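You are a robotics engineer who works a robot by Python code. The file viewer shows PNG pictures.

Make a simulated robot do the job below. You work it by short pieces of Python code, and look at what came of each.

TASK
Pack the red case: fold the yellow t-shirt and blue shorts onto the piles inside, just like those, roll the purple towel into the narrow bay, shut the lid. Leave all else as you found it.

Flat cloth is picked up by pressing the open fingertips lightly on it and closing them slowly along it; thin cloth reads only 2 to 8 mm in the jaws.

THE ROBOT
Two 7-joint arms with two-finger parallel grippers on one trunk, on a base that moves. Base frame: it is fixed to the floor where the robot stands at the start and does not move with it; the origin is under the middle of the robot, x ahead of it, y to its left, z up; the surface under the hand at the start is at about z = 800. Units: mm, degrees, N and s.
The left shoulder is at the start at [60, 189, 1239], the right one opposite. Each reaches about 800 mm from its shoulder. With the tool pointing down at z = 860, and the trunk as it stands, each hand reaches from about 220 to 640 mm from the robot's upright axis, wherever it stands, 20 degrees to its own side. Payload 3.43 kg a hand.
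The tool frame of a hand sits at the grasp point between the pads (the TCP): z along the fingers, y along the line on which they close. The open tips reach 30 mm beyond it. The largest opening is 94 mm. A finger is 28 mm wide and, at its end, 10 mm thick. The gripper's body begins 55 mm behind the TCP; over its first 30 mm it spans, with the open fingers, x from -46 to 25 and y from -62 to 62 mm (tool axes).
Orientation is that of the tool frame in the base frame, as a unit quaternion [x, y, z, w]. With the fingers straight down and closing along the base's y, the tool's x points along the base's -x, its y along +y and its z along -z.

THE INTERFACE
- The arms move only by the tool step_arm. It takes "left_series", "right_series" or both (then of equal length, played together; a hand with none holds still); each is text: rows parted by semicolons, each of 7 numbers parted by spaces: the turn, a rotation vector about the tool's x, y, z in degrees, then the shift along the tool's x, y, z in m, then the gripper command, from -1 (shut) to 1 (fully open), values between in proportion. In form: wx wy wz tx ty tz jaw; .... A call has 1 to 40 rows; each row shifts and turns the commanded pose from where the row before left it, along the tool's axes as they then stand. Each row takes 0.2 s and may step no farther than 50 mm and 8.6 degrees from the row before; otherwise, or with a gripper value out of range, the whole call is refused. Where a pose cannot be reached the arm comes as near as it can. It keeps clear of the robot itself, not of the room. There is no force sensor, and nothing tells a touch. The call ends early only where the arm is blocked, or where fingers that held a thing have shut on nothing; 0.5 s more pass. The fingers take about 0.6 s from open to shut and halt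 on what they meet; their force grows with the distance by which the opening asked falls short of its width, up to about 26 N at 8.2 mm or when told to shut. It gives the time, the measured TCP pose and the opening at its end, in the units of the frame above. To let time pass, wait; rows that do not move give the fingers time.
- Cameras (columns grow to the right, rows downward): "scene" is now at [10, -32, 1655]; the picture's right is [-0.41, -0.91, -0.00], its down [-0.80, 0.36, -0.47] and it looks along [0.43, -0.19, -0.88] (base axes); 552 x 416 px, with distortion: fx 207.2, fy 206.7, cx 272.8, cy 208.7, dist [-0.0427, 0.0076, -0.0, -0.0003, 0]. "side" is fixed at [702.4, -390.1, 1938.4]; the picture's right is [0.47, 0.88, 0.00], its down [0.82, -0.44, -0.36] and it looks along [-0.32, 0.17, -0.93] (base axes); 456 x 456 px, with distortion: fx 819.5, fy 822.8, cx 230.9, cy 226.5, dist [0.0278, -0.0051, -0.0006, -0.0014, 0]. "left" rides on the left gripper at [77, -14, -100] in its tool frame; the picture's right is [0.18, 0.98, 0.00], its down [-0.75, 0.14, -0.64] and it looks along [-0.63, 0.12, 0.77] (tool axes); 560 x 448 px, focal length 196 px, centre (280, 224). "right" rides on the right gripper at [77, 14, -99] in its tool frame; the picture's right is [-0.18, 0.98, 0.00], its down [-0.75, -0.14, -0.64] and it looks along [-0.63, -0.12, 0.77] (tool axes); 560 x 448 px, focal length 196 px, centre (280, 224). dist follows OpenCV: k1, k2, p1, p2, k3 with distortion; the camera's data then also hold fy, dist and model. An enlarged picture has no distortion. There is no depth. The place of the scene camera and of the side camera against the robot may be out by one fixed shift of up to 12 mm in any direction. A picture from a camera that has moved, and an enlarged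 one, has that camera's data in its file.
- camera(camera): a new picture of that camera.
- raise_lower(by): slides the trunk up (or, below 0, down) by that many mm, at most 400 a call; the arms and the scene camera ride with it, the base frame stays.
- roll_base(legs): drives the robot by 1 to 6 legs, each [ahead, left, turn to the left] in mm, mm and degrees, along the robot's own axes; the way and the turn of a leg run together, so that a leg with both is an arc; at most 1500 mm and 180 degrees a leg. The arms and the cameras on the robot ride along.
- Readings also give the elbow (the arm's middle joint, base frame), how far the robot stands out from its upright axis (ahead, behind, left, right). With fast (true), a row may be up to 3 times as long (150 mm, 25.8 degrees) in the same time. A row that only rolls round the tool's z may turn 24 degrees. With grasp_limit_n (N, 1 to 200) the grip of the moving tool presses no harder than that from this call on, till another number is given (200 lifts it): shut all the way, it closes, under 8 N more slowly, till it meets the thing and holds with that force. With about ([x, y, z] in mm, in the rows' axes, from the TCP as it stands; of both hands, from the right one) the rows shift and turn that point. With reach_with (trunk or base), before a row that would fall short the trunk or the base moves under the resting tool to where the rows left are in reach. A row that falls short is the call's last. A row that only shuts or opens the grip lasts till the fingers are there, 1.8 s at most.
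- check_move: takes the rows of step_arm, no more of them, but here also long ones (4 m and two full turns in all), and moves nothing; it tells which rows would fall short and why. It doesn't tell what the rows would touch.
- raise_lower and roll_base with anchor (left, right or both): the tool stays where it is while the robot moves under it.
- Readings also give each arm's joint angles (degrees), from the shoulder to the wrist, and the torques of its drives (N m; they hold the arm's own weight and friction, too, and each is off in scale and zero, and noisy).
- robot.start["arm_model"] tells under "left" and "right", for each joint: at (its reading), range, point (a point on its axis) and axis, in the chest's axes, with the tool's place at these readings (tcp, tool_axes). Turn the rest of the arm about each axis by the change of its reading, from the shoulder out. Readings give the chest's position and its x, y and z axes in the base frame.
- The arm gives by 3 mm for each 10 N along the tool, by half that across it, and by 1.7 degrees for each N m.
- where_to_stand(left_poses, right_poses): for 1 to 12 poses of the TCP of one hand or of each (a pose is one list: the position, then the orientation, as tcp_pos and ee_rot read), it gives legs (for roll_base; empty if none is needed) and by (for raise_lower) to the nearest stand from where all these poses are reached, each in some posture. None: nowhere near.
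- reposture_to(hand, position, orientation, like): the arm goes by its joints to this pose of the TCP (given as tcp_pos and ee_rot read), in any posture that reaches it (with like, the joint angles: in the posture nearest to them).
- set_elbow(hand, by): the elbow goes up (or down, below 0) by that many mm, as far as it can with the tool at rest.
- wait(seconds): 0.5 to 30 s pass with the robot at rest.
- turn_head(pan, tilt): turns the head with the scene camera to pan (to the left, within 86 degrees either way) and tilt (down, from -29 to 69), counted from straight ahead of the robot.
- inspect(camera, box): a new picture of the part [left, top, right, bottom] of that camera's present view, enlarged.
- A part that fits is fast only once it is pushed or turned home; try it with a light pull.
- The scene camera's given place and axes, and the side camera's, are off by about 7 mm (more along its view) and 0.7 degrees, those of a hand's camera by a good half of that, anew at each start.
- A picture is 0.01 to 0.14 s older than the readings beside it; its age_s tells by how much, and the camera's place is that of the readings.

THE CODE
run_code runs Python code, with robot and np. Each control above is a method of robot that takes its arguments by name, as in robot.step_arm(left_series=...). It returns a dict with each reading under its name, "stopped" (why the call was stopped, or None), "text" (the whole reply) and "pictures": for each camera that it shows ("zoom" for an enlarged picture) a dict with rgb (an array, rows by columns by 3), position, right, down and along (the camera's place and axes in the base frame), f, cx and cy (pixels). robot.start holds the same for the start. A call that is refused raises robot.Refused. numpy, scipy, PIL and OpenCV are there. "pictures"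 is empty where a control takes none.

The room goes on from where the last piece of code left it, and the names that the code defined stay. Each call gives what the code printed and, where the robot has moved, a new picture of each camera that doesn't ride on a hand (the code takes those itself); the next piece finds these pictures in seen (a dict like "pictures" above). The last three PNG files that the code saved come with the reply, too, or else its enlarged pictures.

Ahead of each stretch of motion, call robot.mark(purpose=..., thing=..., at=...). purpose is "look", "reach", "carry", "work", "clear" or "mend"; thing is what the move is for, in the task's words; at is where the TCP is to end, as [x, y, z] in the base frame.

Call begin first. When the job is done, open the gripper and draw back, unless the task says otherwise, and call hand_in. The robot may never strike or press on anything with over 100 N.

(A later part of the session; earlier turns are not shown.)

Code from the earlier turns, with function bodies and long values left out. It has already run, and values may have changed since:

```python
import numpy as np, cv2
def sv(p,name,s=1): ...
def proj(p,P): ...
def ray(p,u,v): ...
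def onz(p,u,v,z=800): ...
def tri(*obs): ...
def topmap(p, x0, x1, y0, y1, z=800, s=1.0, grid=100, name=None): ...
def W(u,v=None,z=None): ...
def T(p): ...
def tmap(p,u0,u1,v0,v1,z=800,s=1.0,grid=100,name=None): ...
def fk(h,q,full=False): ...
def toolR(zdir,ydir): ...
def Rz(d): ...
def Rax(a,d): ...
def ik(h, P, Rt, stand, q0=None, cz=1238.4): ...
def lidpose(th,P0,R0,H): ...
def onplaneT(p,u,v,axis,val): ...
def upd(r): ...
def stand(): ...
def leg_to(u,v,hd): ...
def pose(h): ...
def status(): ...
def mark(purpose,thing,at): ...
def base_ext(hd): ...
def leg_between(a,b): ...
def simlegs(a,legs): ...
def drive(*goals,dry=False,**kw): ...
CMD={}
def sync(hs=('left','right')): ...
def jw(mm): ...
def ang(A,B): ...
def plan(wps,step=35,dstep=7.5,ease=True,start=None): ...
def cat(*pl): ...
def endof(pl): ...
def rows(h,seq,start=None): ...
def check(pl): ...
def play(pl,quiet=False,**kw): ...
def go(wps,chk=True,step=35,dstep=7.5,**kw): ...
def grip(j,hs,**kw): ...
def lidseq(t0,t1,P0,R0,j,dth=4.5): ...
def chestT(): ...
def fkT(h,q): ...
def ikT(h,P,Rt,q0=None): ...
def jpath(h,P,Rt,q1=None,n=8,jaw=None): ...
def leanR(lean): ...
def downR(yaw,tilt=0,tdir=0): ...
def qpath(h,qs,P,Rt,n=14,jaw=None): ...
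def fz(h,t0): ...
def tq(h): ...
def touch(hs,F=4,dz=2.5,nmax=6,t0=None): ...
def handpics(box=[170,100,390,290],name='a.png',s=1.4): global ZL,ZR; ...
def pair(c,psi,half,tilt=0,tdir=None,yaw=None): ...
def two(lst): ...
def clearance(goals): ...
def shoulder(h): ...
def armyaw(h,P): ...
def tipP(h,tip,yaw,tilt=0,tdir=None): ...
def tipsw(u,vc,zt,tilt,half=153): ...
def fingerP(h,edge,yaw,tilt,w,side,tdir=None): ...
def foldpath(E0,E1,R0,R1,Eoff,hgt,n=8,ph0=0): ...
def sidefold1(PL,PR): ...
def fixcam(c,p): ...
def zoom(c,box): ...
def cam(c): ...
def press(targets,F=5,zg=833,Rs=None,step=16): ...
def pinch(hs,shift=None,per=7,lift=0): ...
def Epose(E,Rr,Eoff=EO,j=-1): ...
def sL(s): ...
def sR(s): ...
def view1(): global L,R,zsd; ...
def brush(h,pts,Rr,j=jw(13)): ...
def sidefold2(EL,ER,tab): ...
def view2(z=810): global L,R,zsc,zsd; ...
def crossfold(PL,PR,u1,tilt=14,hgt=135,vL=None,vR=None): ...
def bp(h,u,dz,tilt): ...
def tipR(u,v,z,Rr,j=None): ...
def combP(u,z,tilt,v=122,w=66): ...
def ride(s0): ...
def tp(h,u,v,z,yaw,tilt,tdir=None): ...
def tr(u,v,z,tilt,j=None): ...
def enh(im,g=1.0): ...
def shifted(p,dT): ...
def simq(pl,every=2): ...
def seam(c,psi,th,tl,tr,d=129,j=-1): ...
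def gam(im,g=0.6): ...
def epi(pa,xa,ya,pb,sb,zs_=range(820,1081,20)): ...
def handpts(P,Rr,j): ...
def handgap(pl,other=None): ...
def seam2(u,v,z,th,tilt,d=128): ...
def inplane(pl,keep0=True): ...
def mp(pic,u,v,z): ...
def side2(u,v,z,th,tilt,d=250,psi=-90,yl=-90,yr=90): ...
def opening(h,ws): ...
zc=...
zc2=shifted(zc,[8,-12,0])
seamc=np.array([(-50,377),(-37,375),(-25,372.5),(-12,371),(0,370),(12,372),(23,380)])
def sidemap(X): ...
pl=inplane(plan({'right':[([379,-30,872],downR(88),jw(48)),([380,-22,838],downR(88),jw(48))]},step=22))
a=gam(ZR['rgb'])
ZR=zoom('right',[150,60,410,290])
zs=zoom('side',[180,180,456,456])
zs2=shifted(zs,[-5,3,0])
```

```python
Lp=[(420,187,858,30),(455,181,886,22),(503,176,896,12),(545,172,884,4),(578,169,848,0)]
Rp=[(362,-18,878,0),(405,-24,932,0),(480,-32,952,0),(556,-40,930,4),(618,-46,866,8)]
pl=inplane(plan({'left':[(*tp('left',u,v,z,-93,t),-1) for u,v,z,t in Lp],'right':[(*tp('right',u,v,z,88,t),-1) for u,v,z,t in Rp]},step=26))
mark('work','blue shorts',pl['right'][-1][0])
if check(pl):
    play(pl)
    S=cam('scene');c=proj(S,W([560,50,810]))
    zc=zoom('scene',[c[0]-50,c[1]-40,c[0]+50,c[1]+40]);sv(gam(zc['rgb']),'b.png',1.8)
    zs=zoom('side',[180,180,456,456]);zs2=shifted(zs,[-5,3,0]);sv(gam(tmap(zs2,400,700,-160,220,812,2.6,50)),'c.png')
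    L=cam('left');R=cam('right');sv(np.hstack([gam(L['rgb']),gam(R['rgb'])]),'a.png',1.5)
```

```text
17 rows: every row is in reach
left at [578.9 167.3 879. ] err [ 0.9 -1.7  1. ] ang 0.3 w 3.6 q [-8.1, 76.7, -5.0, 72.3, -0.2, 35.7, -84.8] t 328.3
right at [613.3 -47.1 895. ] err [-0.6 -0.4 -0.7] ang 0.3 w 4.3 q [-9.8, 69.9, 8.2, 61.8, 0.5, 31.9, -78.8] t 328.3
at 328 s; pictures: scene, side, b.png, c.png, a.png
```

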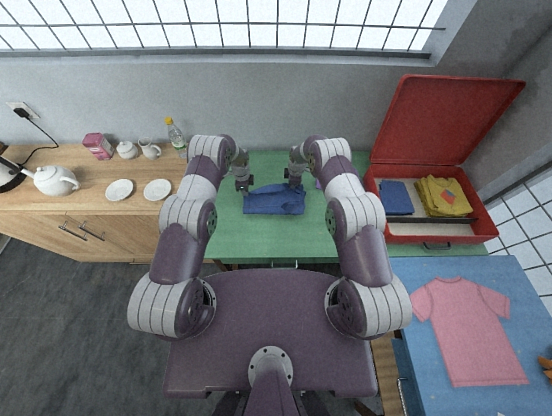

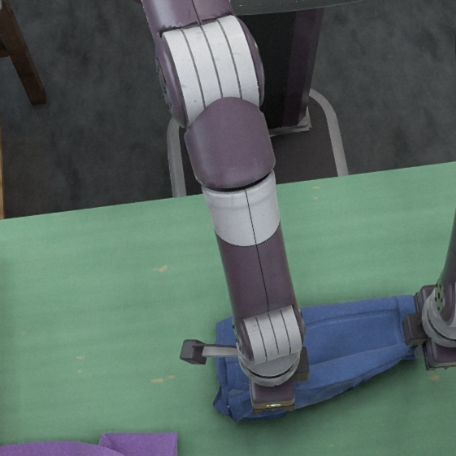

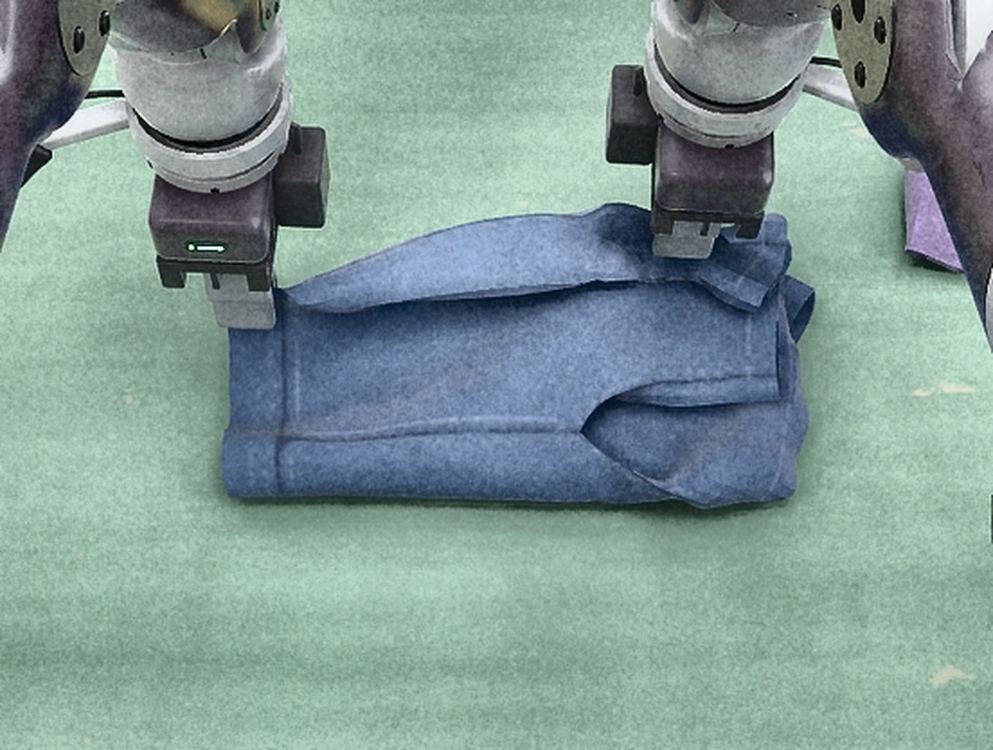

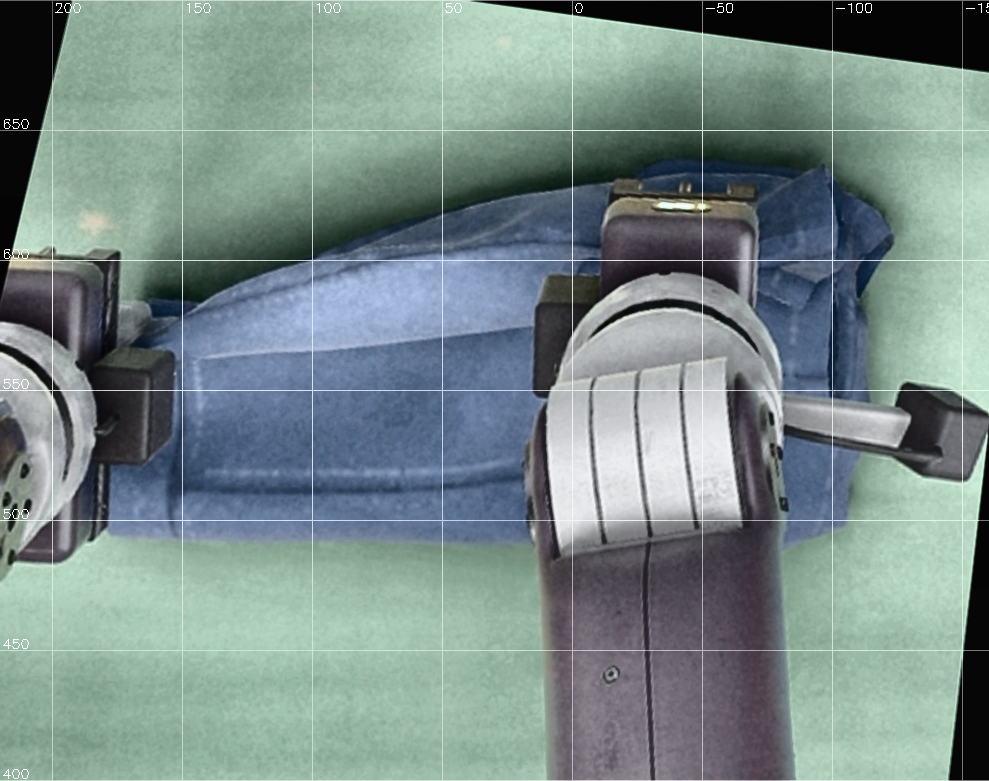

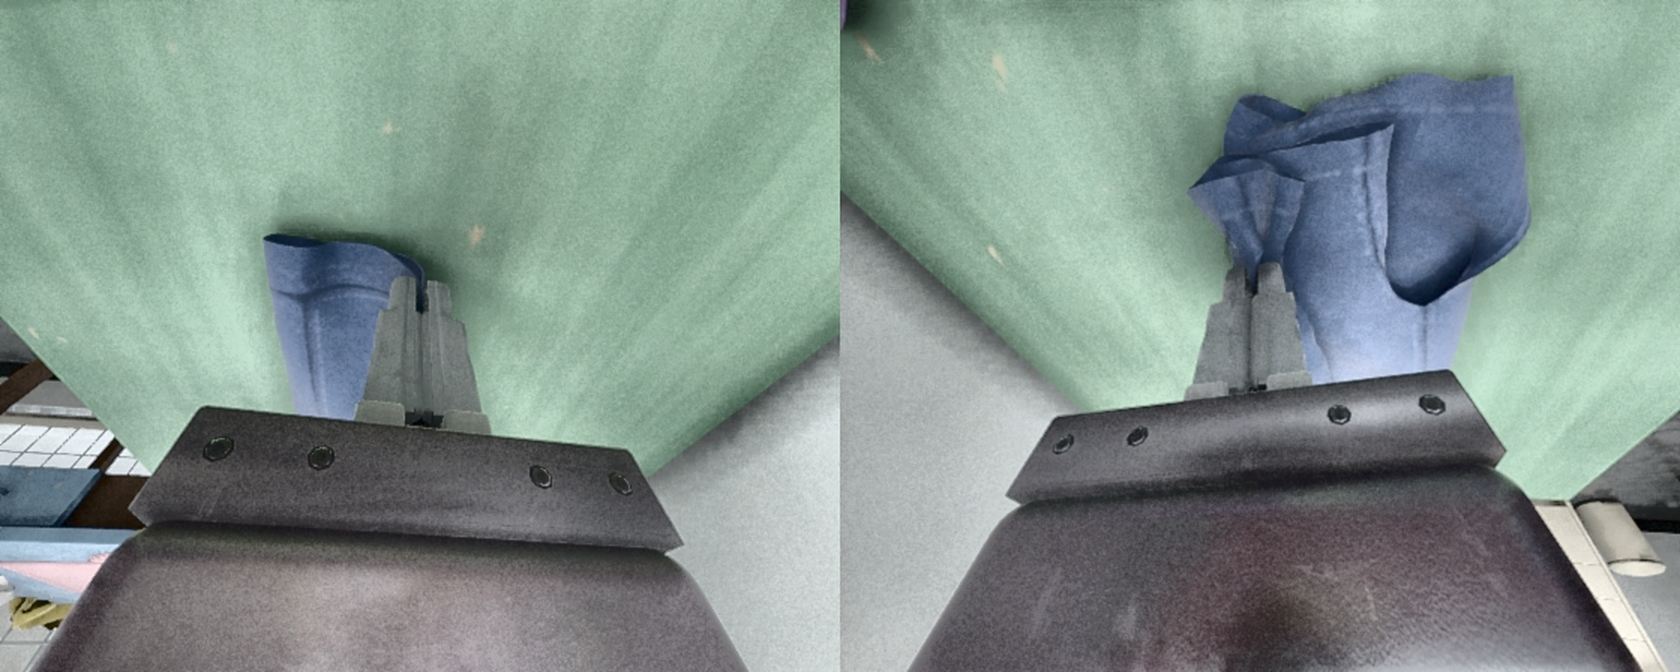

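```python
Lp=[(535,172,874,2),(478,177,884,6),(525,174,864,2),(562,172,828,0)]
Rp=[(540,-42,890,2),(458,-38,895,0),(508,-42,872,0),(548,-45,838,0)]
pl=inplane(plan({'left':[(*tp('left',u,v,z,-93,t),-1) for u,v,z,t in Lp],'right':[(*tp('right',u,v,z,88,t),-1) for u,v,z,t in Rp]},step=24))
mark('mend','blue shorts',pl['right'][-1][0])
if check(pl):
    play(pl)
    S=cam('scene');c=proj(S,W([540,50,810]))
    zc=zoom('scene',[c[0]-50,c[1]-40,c[0]+50,c[1]+40]);sv(gam(zc['rgb']),'b.png',1.8)
    zs=zoom('side',[180,180,456,456]);zs2=shifted(zs,[-5,3,0]);sv(gam(tmap(zs2,400,700,-160,220,812,2.6,50)),'c.png')
    L=cam('left');R=cam('right');sv(np.hstack([gam(L['rgb']),gam(R['rgb'])]),'a.png',1.5)
```

```text
13 rows: every row is in reach
left at [562.7 170.5 858.4] err [ 0.7 -1.5  0.4] ang 0.1 w 3.6 q [-7.9, 76.4, -1.9, 73.9, 0.0, 31.5, -85.1] t 331.4
right at [547.5 -45.8 867.6] err [-0.5 -0.8 -0.4] ang 0.5 w 4.3 q [-11.2, 66.3, 13.6, 69.0, 0.9, 30.8, -77.6] t 331.4
at 331 s; pictures: scene, side, b.png, c.png, a.png
```

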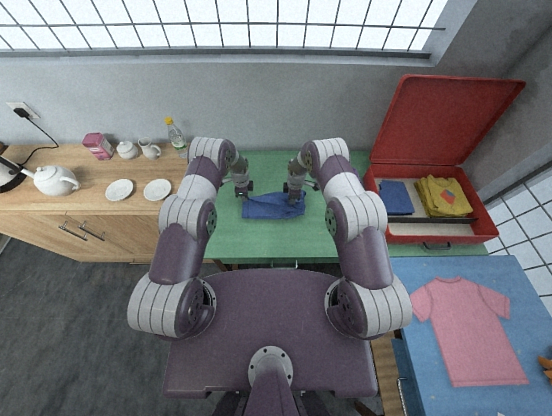

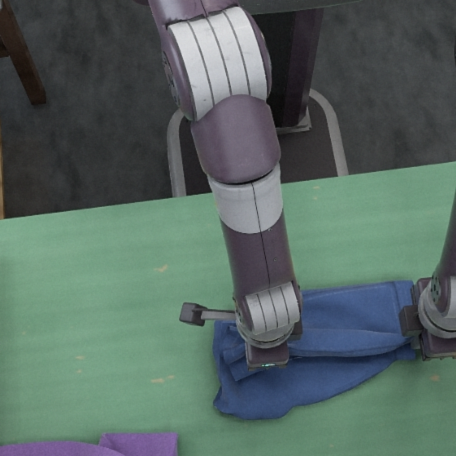

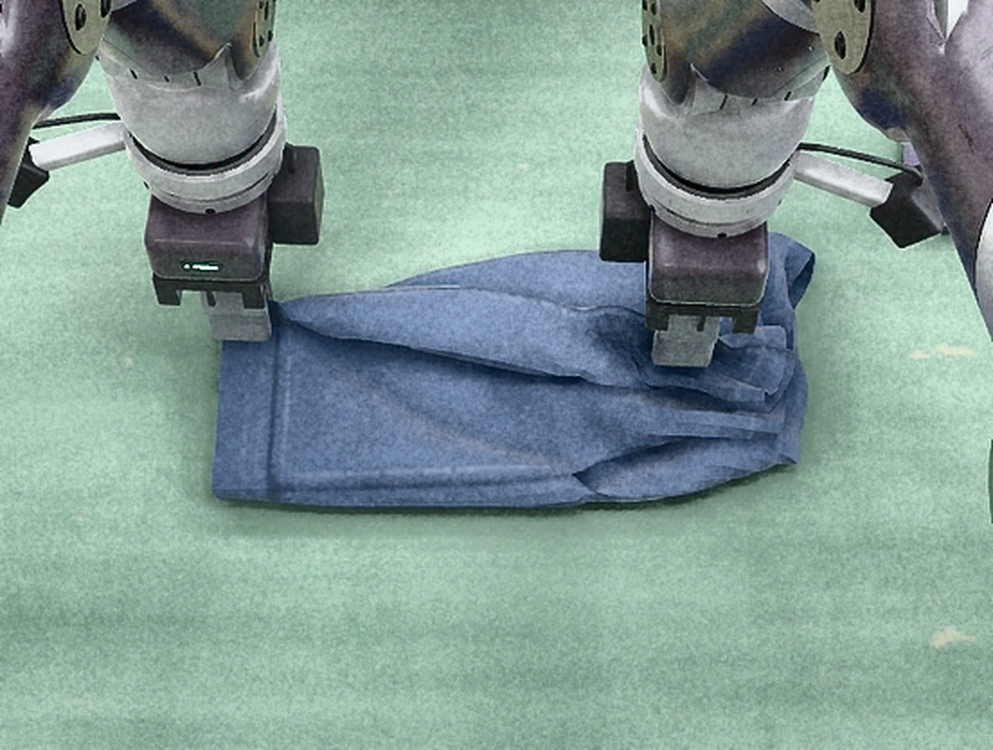

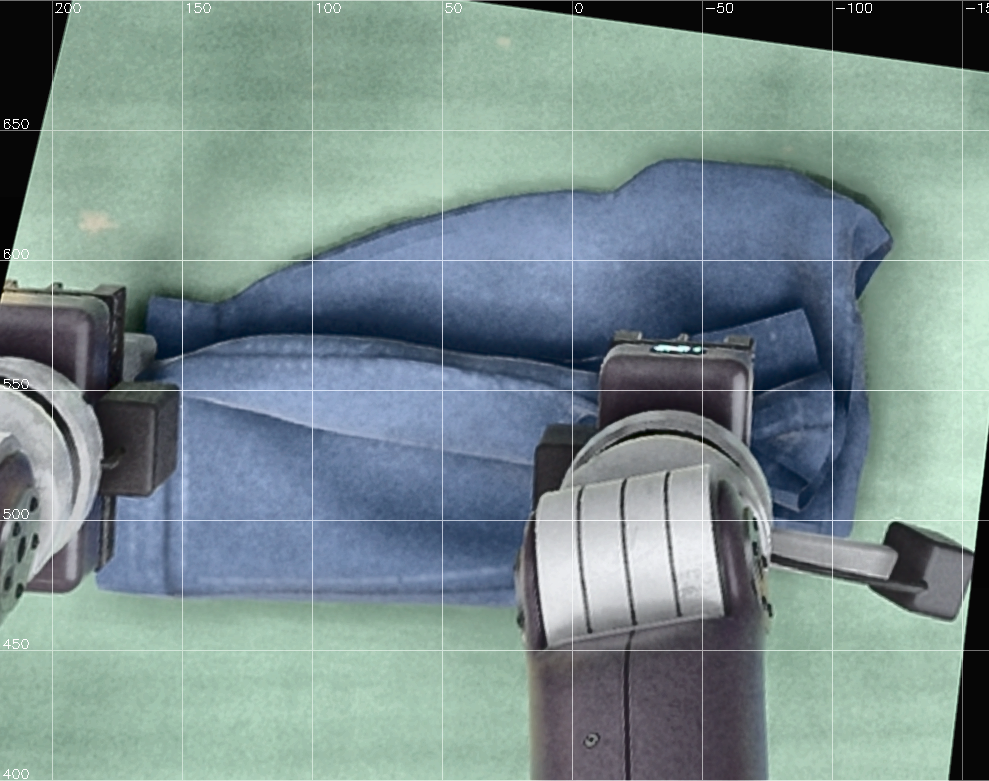

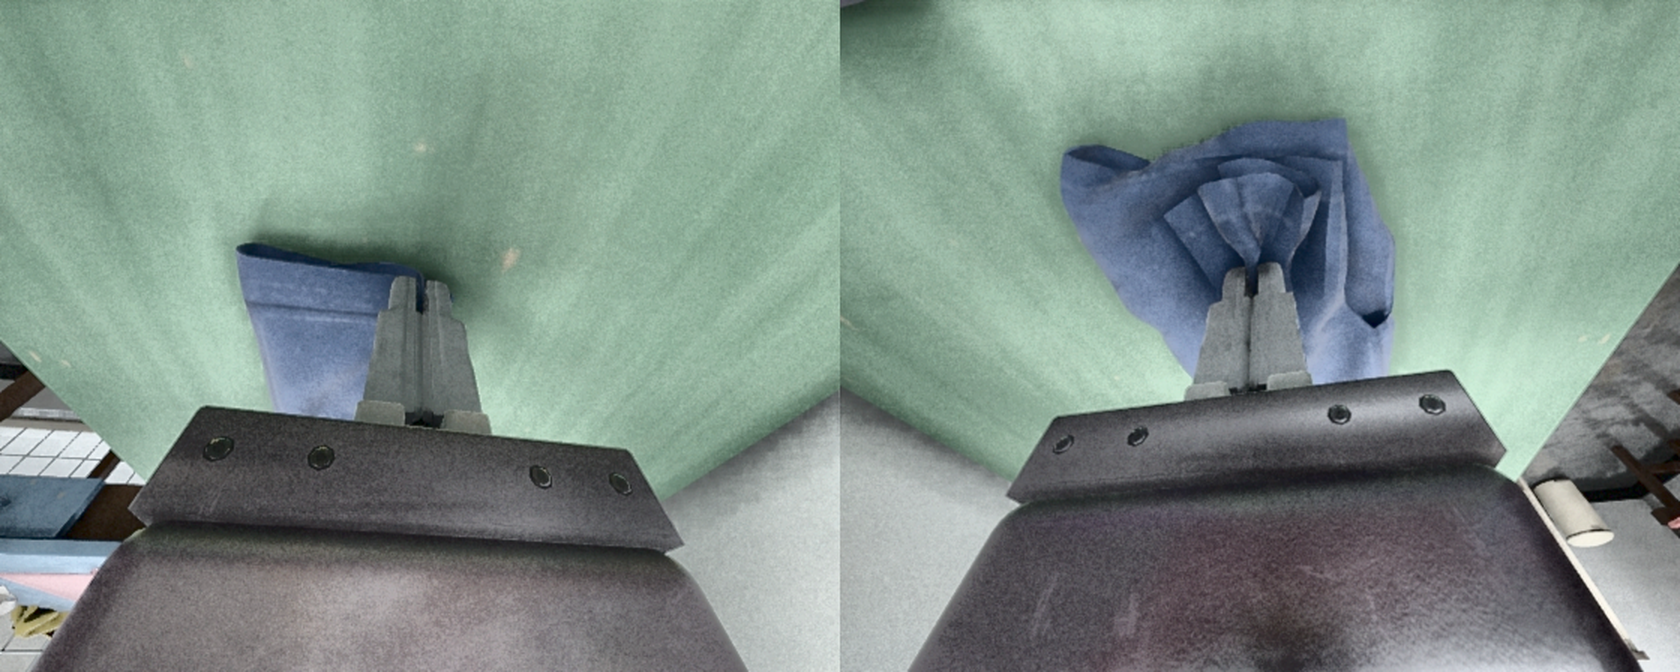

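```python
Rr=CMD['right'][1]
mark('mend','blue shorts',[556,-45,866])
play({'right':[(np.array([552,-45,858.]),Rr,-1),(np.array([555,-45,851.]),Rr,-1),(np.array([555,-45,851.]),Rr,jw(16)),(np.array([555,-45,853.]),Rr,jw(28)),(np.array([555,-45,860.]),Rr,jw(30)),(np.array([555,-45,867.]),Rr,jw(30))]})
ZR=zoom('right',[150,60,410,290]);sv(gam(ZR['rgb']),'a.png',1.8)
S=cam('scene');c=proj(S,W([550,-30,820]))
zc=zoom('scene',[c[0]-28,c[1]-22,c[0]+28,c[1]+22]);sv(gam(zc['rgb']),'b.png',1.8)
zs=zoom('side',[195,280,345,430]);sv(gam(zs['rgb']),'c.png',2)
```

```text
right at [554.3 -45.9 866.2] err [-0.7 -0.9 -0.8] ang 0.3 w 30.4 q [-11.2, 68.0, 12.6, 66.7, -0.1, 32.8, -76.8] t 337.7
at 338 s; pictures: scene, side, a.png, b.png, c.png
```

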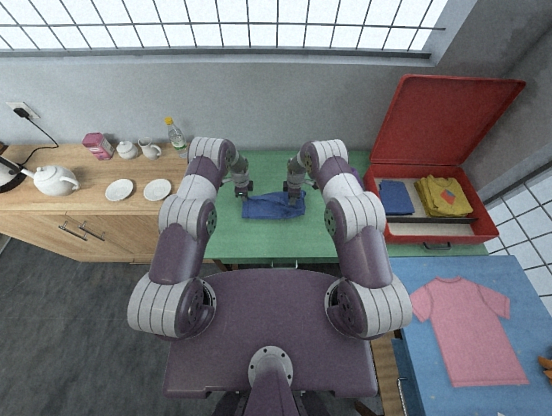

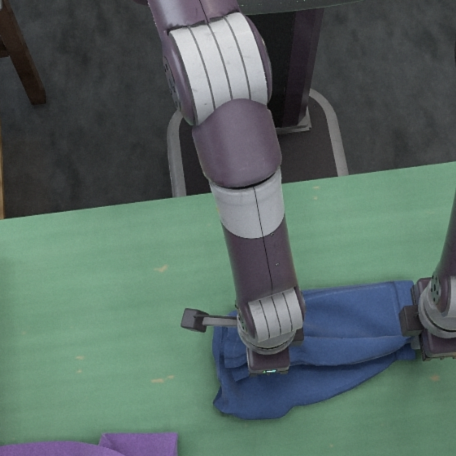

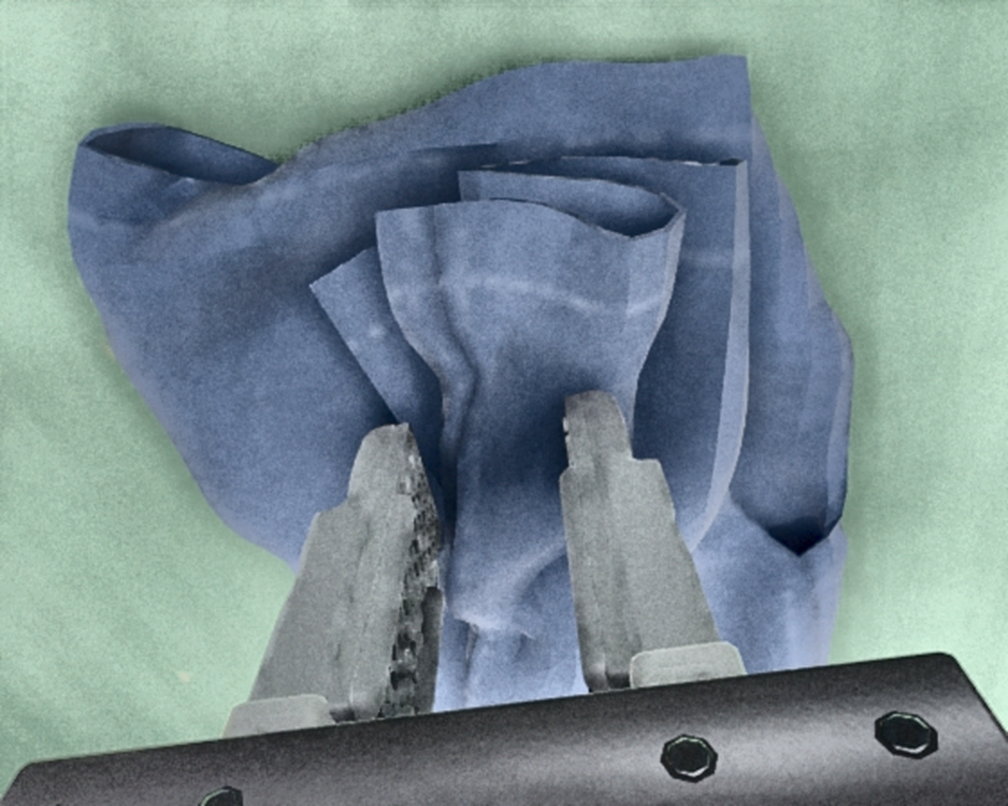

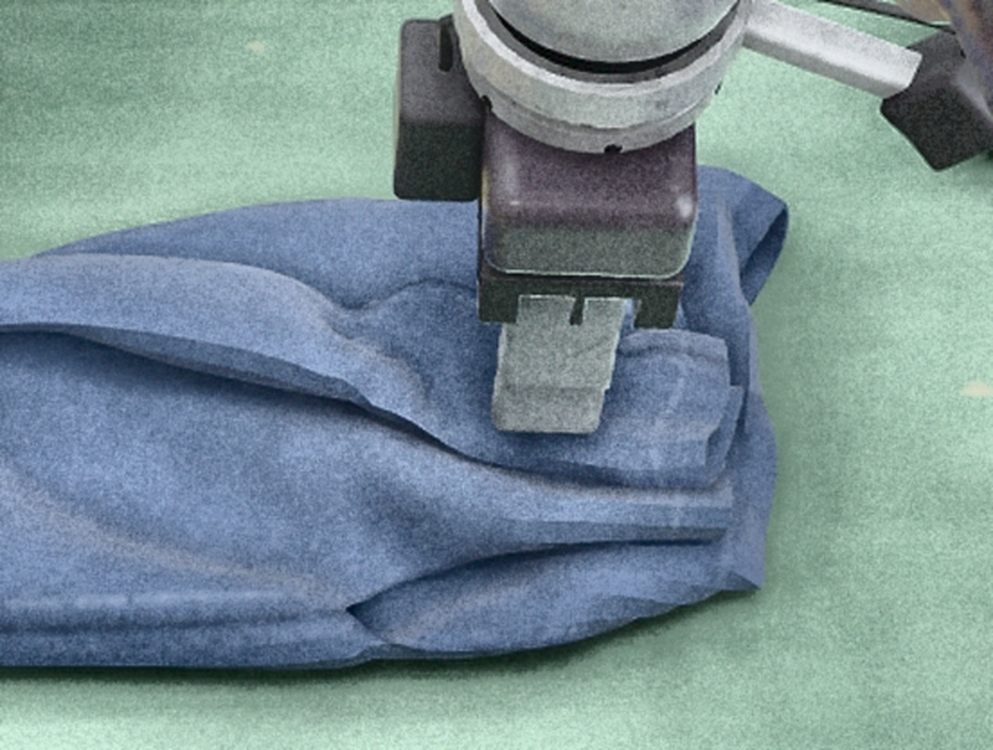

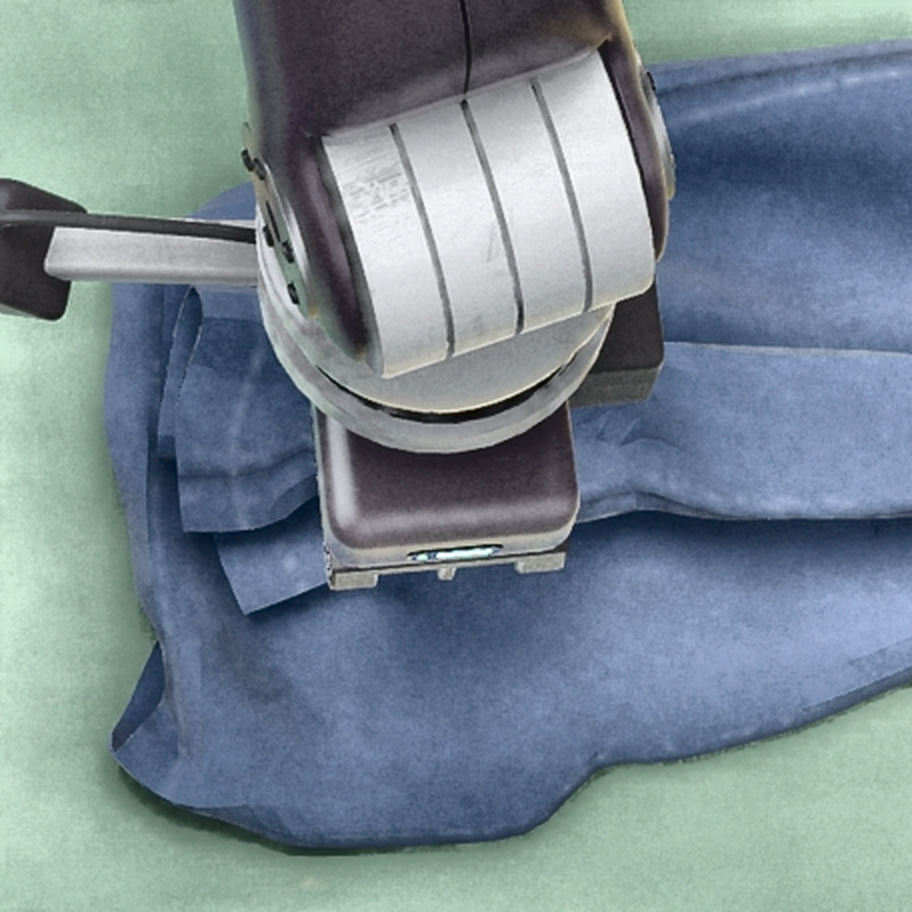

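```python
zs2=shifted(zs,[-5,3,0])
for n,a,b in [('cap far',(378,212),(184,531)),('seam hem',(435,205),(178,478)),('flap2',(311,287),(245,614)),('lower1',(460,171),(158,458)),('cap near',(684,212),(200,322)),('notch',(462,620),(630,495)),('A corner',(82,140),(113,748))]:
    X,e=tri((ZR,a[0]/1.8,a[1]/1.8),(zs2,b[0]/2,b[1]/2));print(n,T(X),e)
```

```text
cap far [564.9 -99.6 829.7] [0.7, 0.7]
seam hem [553.9 -99.5 835.2] [0.7, 0.7]
flap2 [583.9 -88.5 823.2] [0.7, 0.7]
lower1 [ 548.5 -103.3  833.7] [0.7, 0.7]
cap near [515.7 -89.5 835. ] [3.9, 3.9]
notch [573.   -1.4 834.9] [1.5, 1.5]
A corner [ 610.5 -121.3  828.8] [1.0, 1.0]
at 338 s; pictures: none, as the robot has not moved
```

```python
zc2=shifted(zc,[0,0,0])
# align the scene picture on two known points
for P,px in (([573,-1.4,835],(345,308)),([610.5,-121.3,829],(788,212)),([564.9,-99.6,830],(725,338))):
    print(np.array(P)-T(onz(zc,px[0]/1.8,px[1]/1.8,P[2])))
zc2=shifted(zc,[8,-12,0])
for z in (830,835,840,845,850):
    X=onz(zc2,440/1.8,282/1.8,z);print(z,T(X),np.round(proj(ZR,X)*1.8))
for z in (830,835,840,845,850):
    X=onz(ZR,470/1.8,380/1.8,z);print('seam',z,T(X),np.round(proj(zs2,X)*2),np.round(proj(zc2,X)*1.8))
```

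```text
[  7.8 -15.5   0. ]
[ 9.3 -9.5  0. ]
[ 6.5 -8.8  0. ]
830 [585.  -24.7 830. ] [398. 551.]
835 [581.7 -24.3 835. ] [409. 562.]
840 [578.5 -24.  840. ] [421. 574.]
845 [575.2 -23.6 845. ] [433. 586.]
850 [571.9 -23.2 850. ] [445. 600.]
seam 830 [556.3 -64.6 830. ] [336. 471.] [589. 369.]
seam 835 [555.6 -66.7 835. ] [327. 464.] [598. 362.]
seam 840 [554.8 -68.8 840. ] [317. 457.] [608. 354.]
seam 845 [554.1 -71.  845. ] [308. 451.] [617. 347.]
seam 850 [553.4 -73.1 850. ] [298. 444.] [627. 339.]
at 338 s; pictures: none, as the robot has not moved
```

```python
RLh=CMD['left'][1];RRh=CMD['right'][1]
p0={'left':[(np.array([562,172,856.]),RLh,jw(16)),(np.array([568,172,858.]),RLh,jw(24))],'right':[(np.array([555,-46,874.]),RRh,jw(30)),(np.array([556,-52,880.]),RRh,jw(29))]}
p1=plan({'left':[([582,168,872],RLh,jw(24)),([530,110,895],downR(-90),jw(22)),([487,52,872],downR(-90),jw(20)),([486,50,843],downR(-90),jw(20))],
         'right':[([557,-62,882],RRh,jw(28)),([558,-76,878],RRh,jw(27)),([559,-79,868],RRh,jw(27)),([559,-79,856],RRh,jw(27))]},step=28,start=endof(p0))
pl=cat(p0,p1);print(handgap(pl))
mark('mend','blue shorts',[559,-79,856])
t0=tq('left')
if check(pl):
    play(pl)
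    print(fz('left',t0))
    ZR=zoom('right',[150,60,410,290]);sv(gam(ZR['rgb']),'a.png',1.8)
    S=cam('scene');c=proj(S,W([540,50,810]))
    zc=zoom('scene',[c[0]-50,c[1]-40,c[0]+50,c[1]+40]);sv(gam(zc['rgb']),'b.png',1.8)
```

```text
[102, 109, 114, 107, 93, 78, 62, 48, 37, 33, 32]
11 rows: every row is in reach
left at [486.6  48.2 842.6] err [ 0.6 -1.8 -0.4] ang 0.4 w 20.5 q [-25.0, 72.1, 3.6, 81.7, -0.5, 22.8, -64.5] t 340.5
right at [558.4 -80.  855. ] err [-0.6 -1.  -1. ] ang 0.3 w 27.4 q [-7.2, 69.5, 13.0, 65.4, -0.1, 32.1, -80.7] t 340.5
2.678570761695663
at 341 s; pictures: scene, side, a.png, b.png
```

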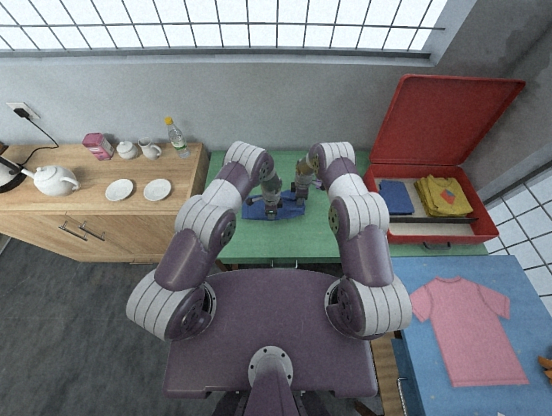

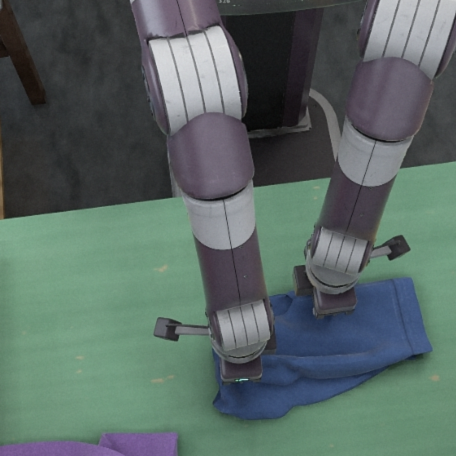

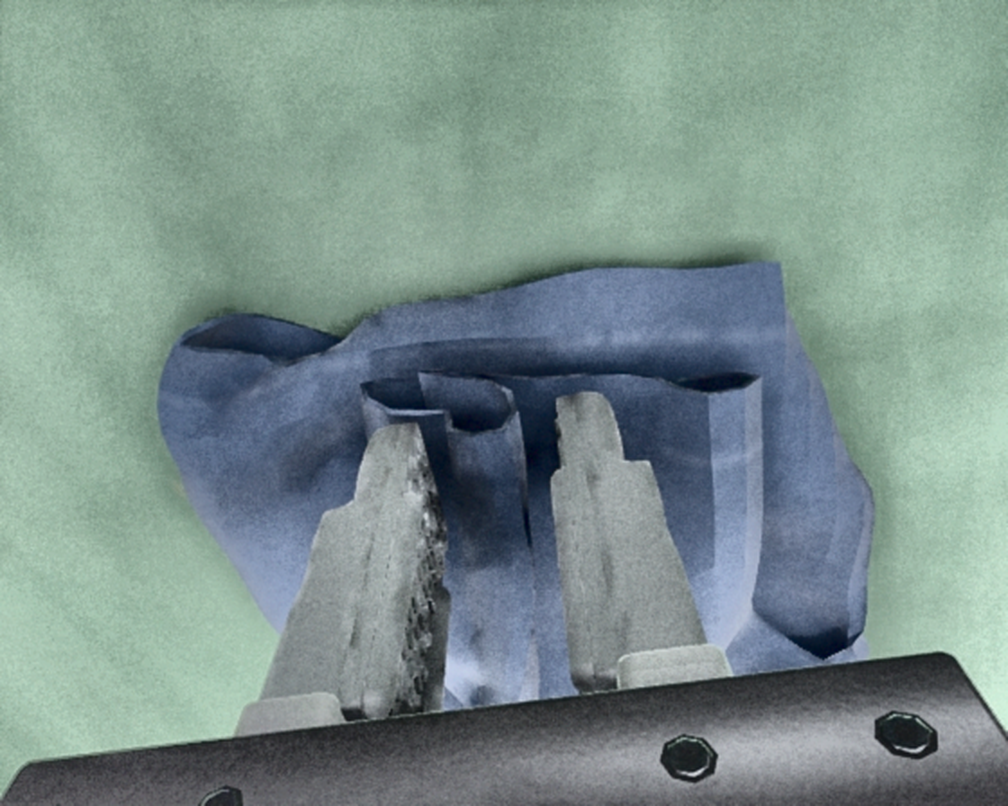

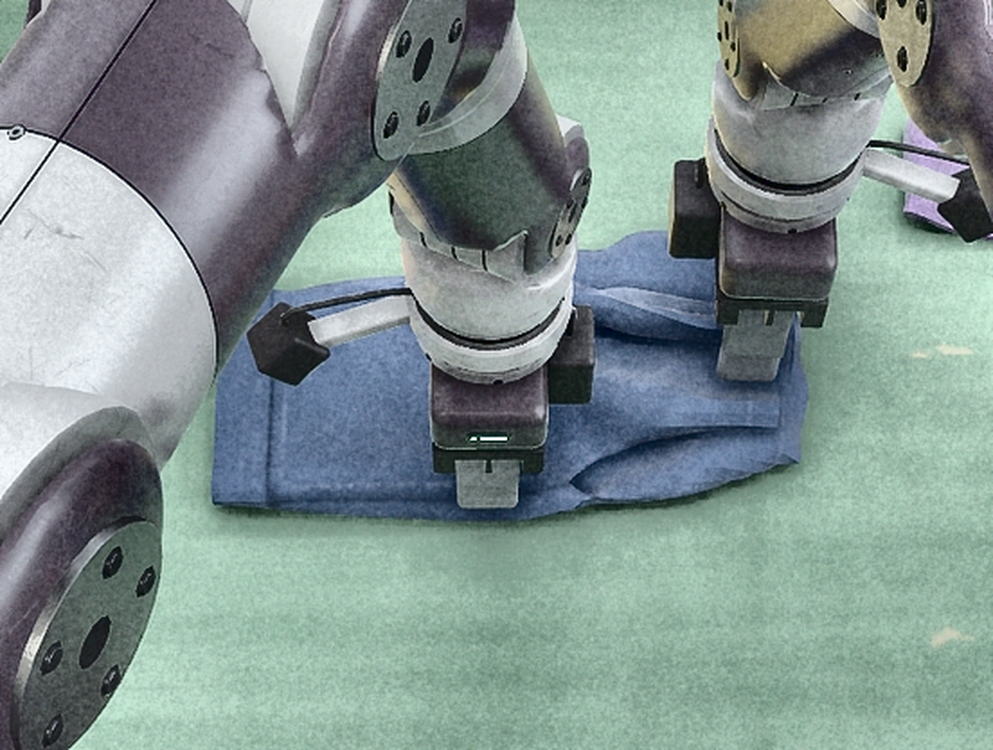

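```python
ZR=zoom('right',[225,140,345,250]);sv(gam(ZR['rgb']),'a.png',1.8)
zs=zoom('side',[195,300,345,430]);sv(gam(zs['rgb']),'c.png',2)
L=cam('left');sv(gam(L['rgb']),'b.png',1.6)
```

```text
at 341 s; pictures: a.png, c.png, b.png
```

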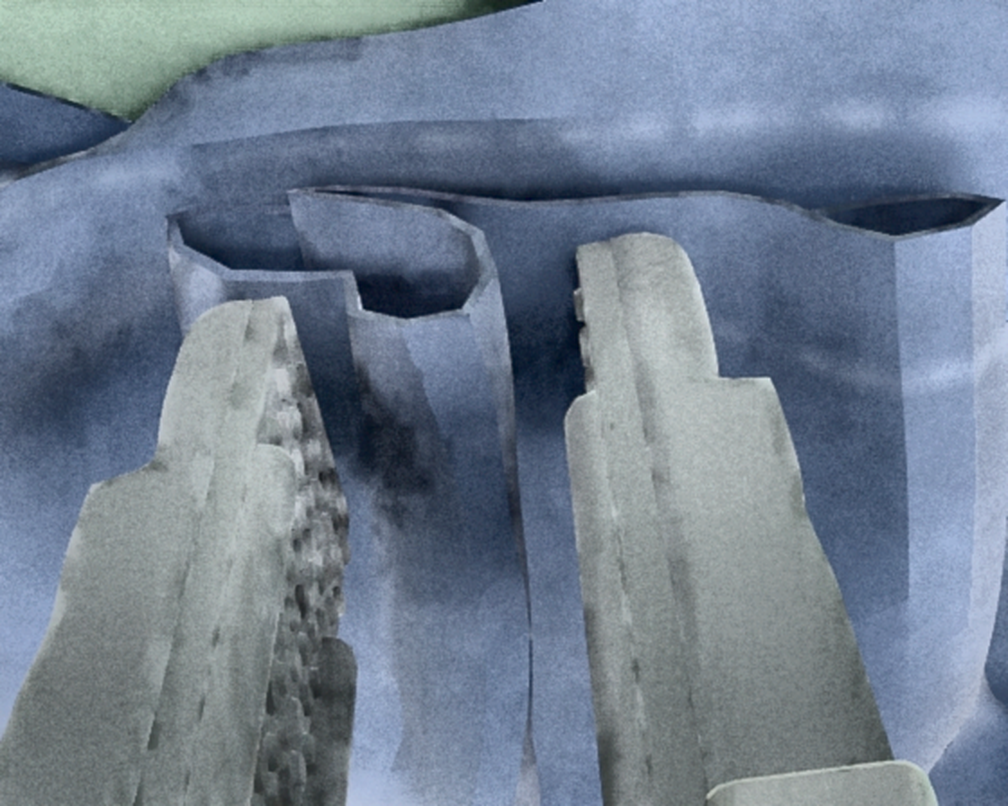

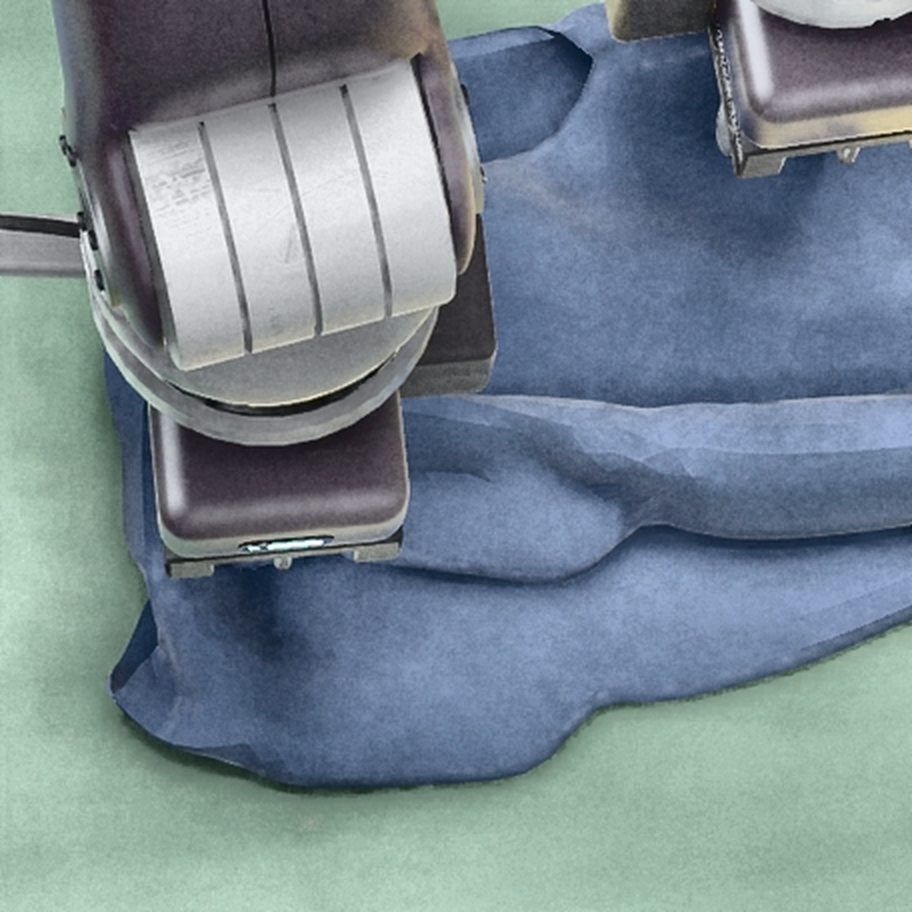

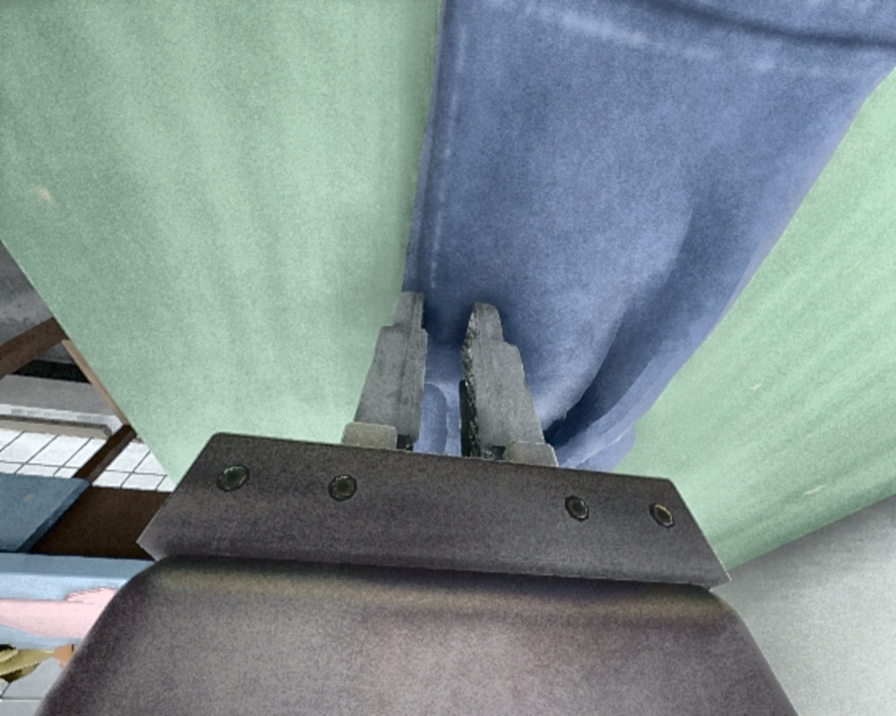

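```python
RRh=downR(88,3,8)
mark('mend','blue shorts',[590,-76,853])
pl=plan({'right':[([562,-79,872],RRh,jw(27)),([588,-76,872],RRh,jw(28)),([590,-76,853],RRh,jw(28))],'left':[([486,50,842],None,None),([486,50,840],None,None),([486,50,838],None,None)]},step=20)
if check(pl):
    play(pl);print(fz('left',t0))
    ZR=zoom('right',[200,110,370,260]);a=gam(ZR['rgb'])
    play({'right':[(CMD['right'][0],RRh,jw(14)),(CMD['right'][0],RRh,-1)]})
    ZR=zoom('right',[200,110,370,260]);sv(np.hstack([a,gam(ZR['rgb'])]),'a.png',1.4)
```

```text
5 rows: every row is in reach
right at [589.1 -77.5 852.1] err [-0.9 -1.5 -0.9] ang 0.0 w 27.4 q [-7.0, 74.0, 10.5, 59.0, 0.0, 33.4, -81.1] t 341.9
left at [486.9  48.1 838.6] err [ 0.9 -1.9  0.6] ang 0.3 w 20.5 q [-25.0, 72.7, 3.6, 81.1, -0.5, 22.6, -64.5] t 341.9
2.459468495976204
right at [589.9 -76.7 851.8] err [-0.1 -0.7 -1.2] ang 0.2 w 2.6 q [-7.1, 74.4, 10.2, 58.5, 0.3, 33.9, -81.2] t 343.1
at 343 s; pictures: scene, side, a.png
```

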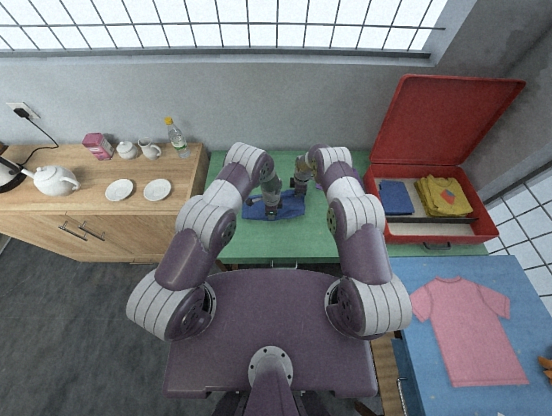

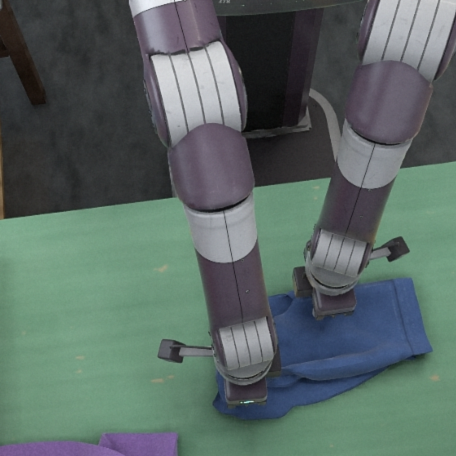

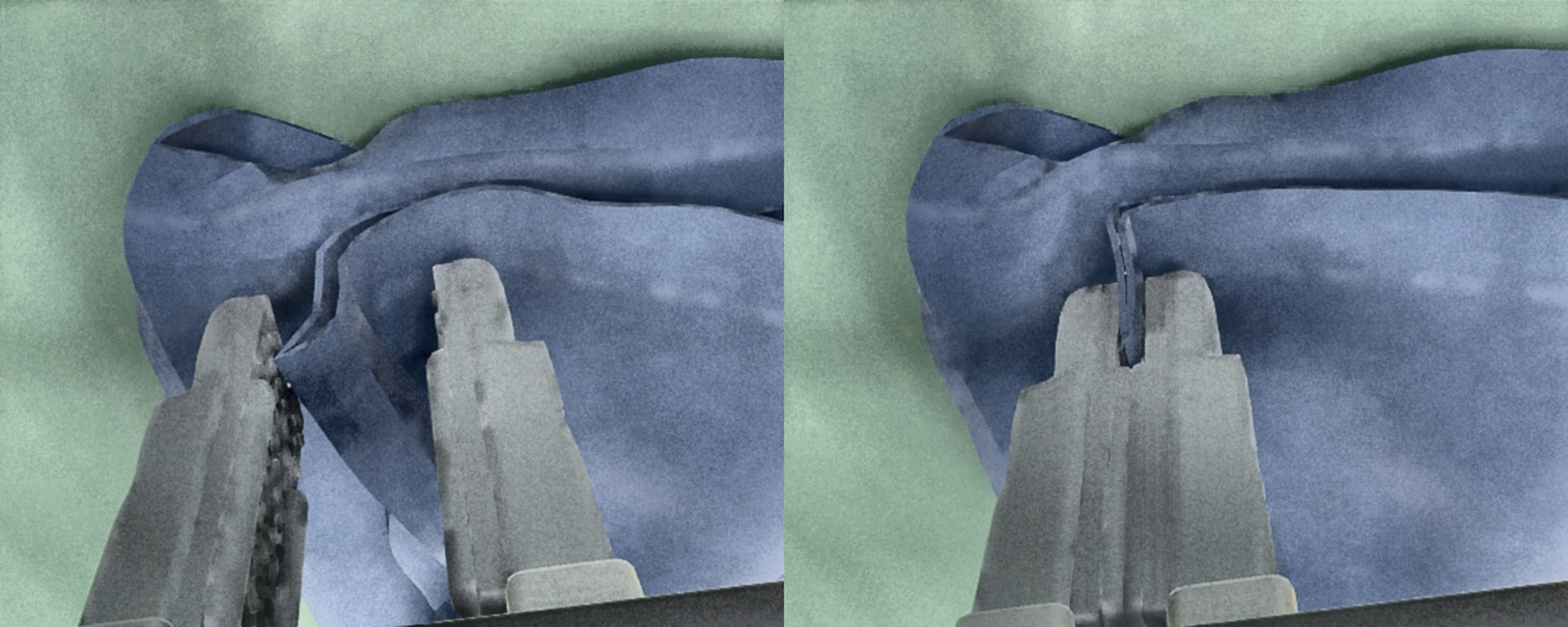

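```python
mark('mend','blue shorts',[620,-76,860])
pl=inplane(plan({'right':[(*tp('right',605,-80,838,88,6),-1),(*tp('right',624,-78,832,88,9),-1)]},step=14))
if check(pl):
    play(pl)
    R=cam('right');sv(gam(R['rgb']),'a.png',1.6)
    zs=zoom('side',[180,180,456,456]);zs2=shifted(zs,[-5,3,0]);sv(gam(tmap(zs2,400,700,-160,220,815,2.6,50)),'c.png')
    S=cam('scene');c=proj(S,W([540,30,810]))
    zc=zoom('scene',[c[0]-50,c[1]-40,c[0]+50,c[1]+40]);sv(gam(zc['rgb']),'b.png',1.8)
```

```text
5 rows: every row is in reach
right at [618.7 -79.9 860.4] err [-0.6 -1.4 -1.2] ang 0.3 w 2.6 q [-6.4, 74.5, 10.0, 56.8, 0.3, 29.6, -82.1] t 344.6
at 345 s; pictures: scene, side, a.png, c.png, b.png
```

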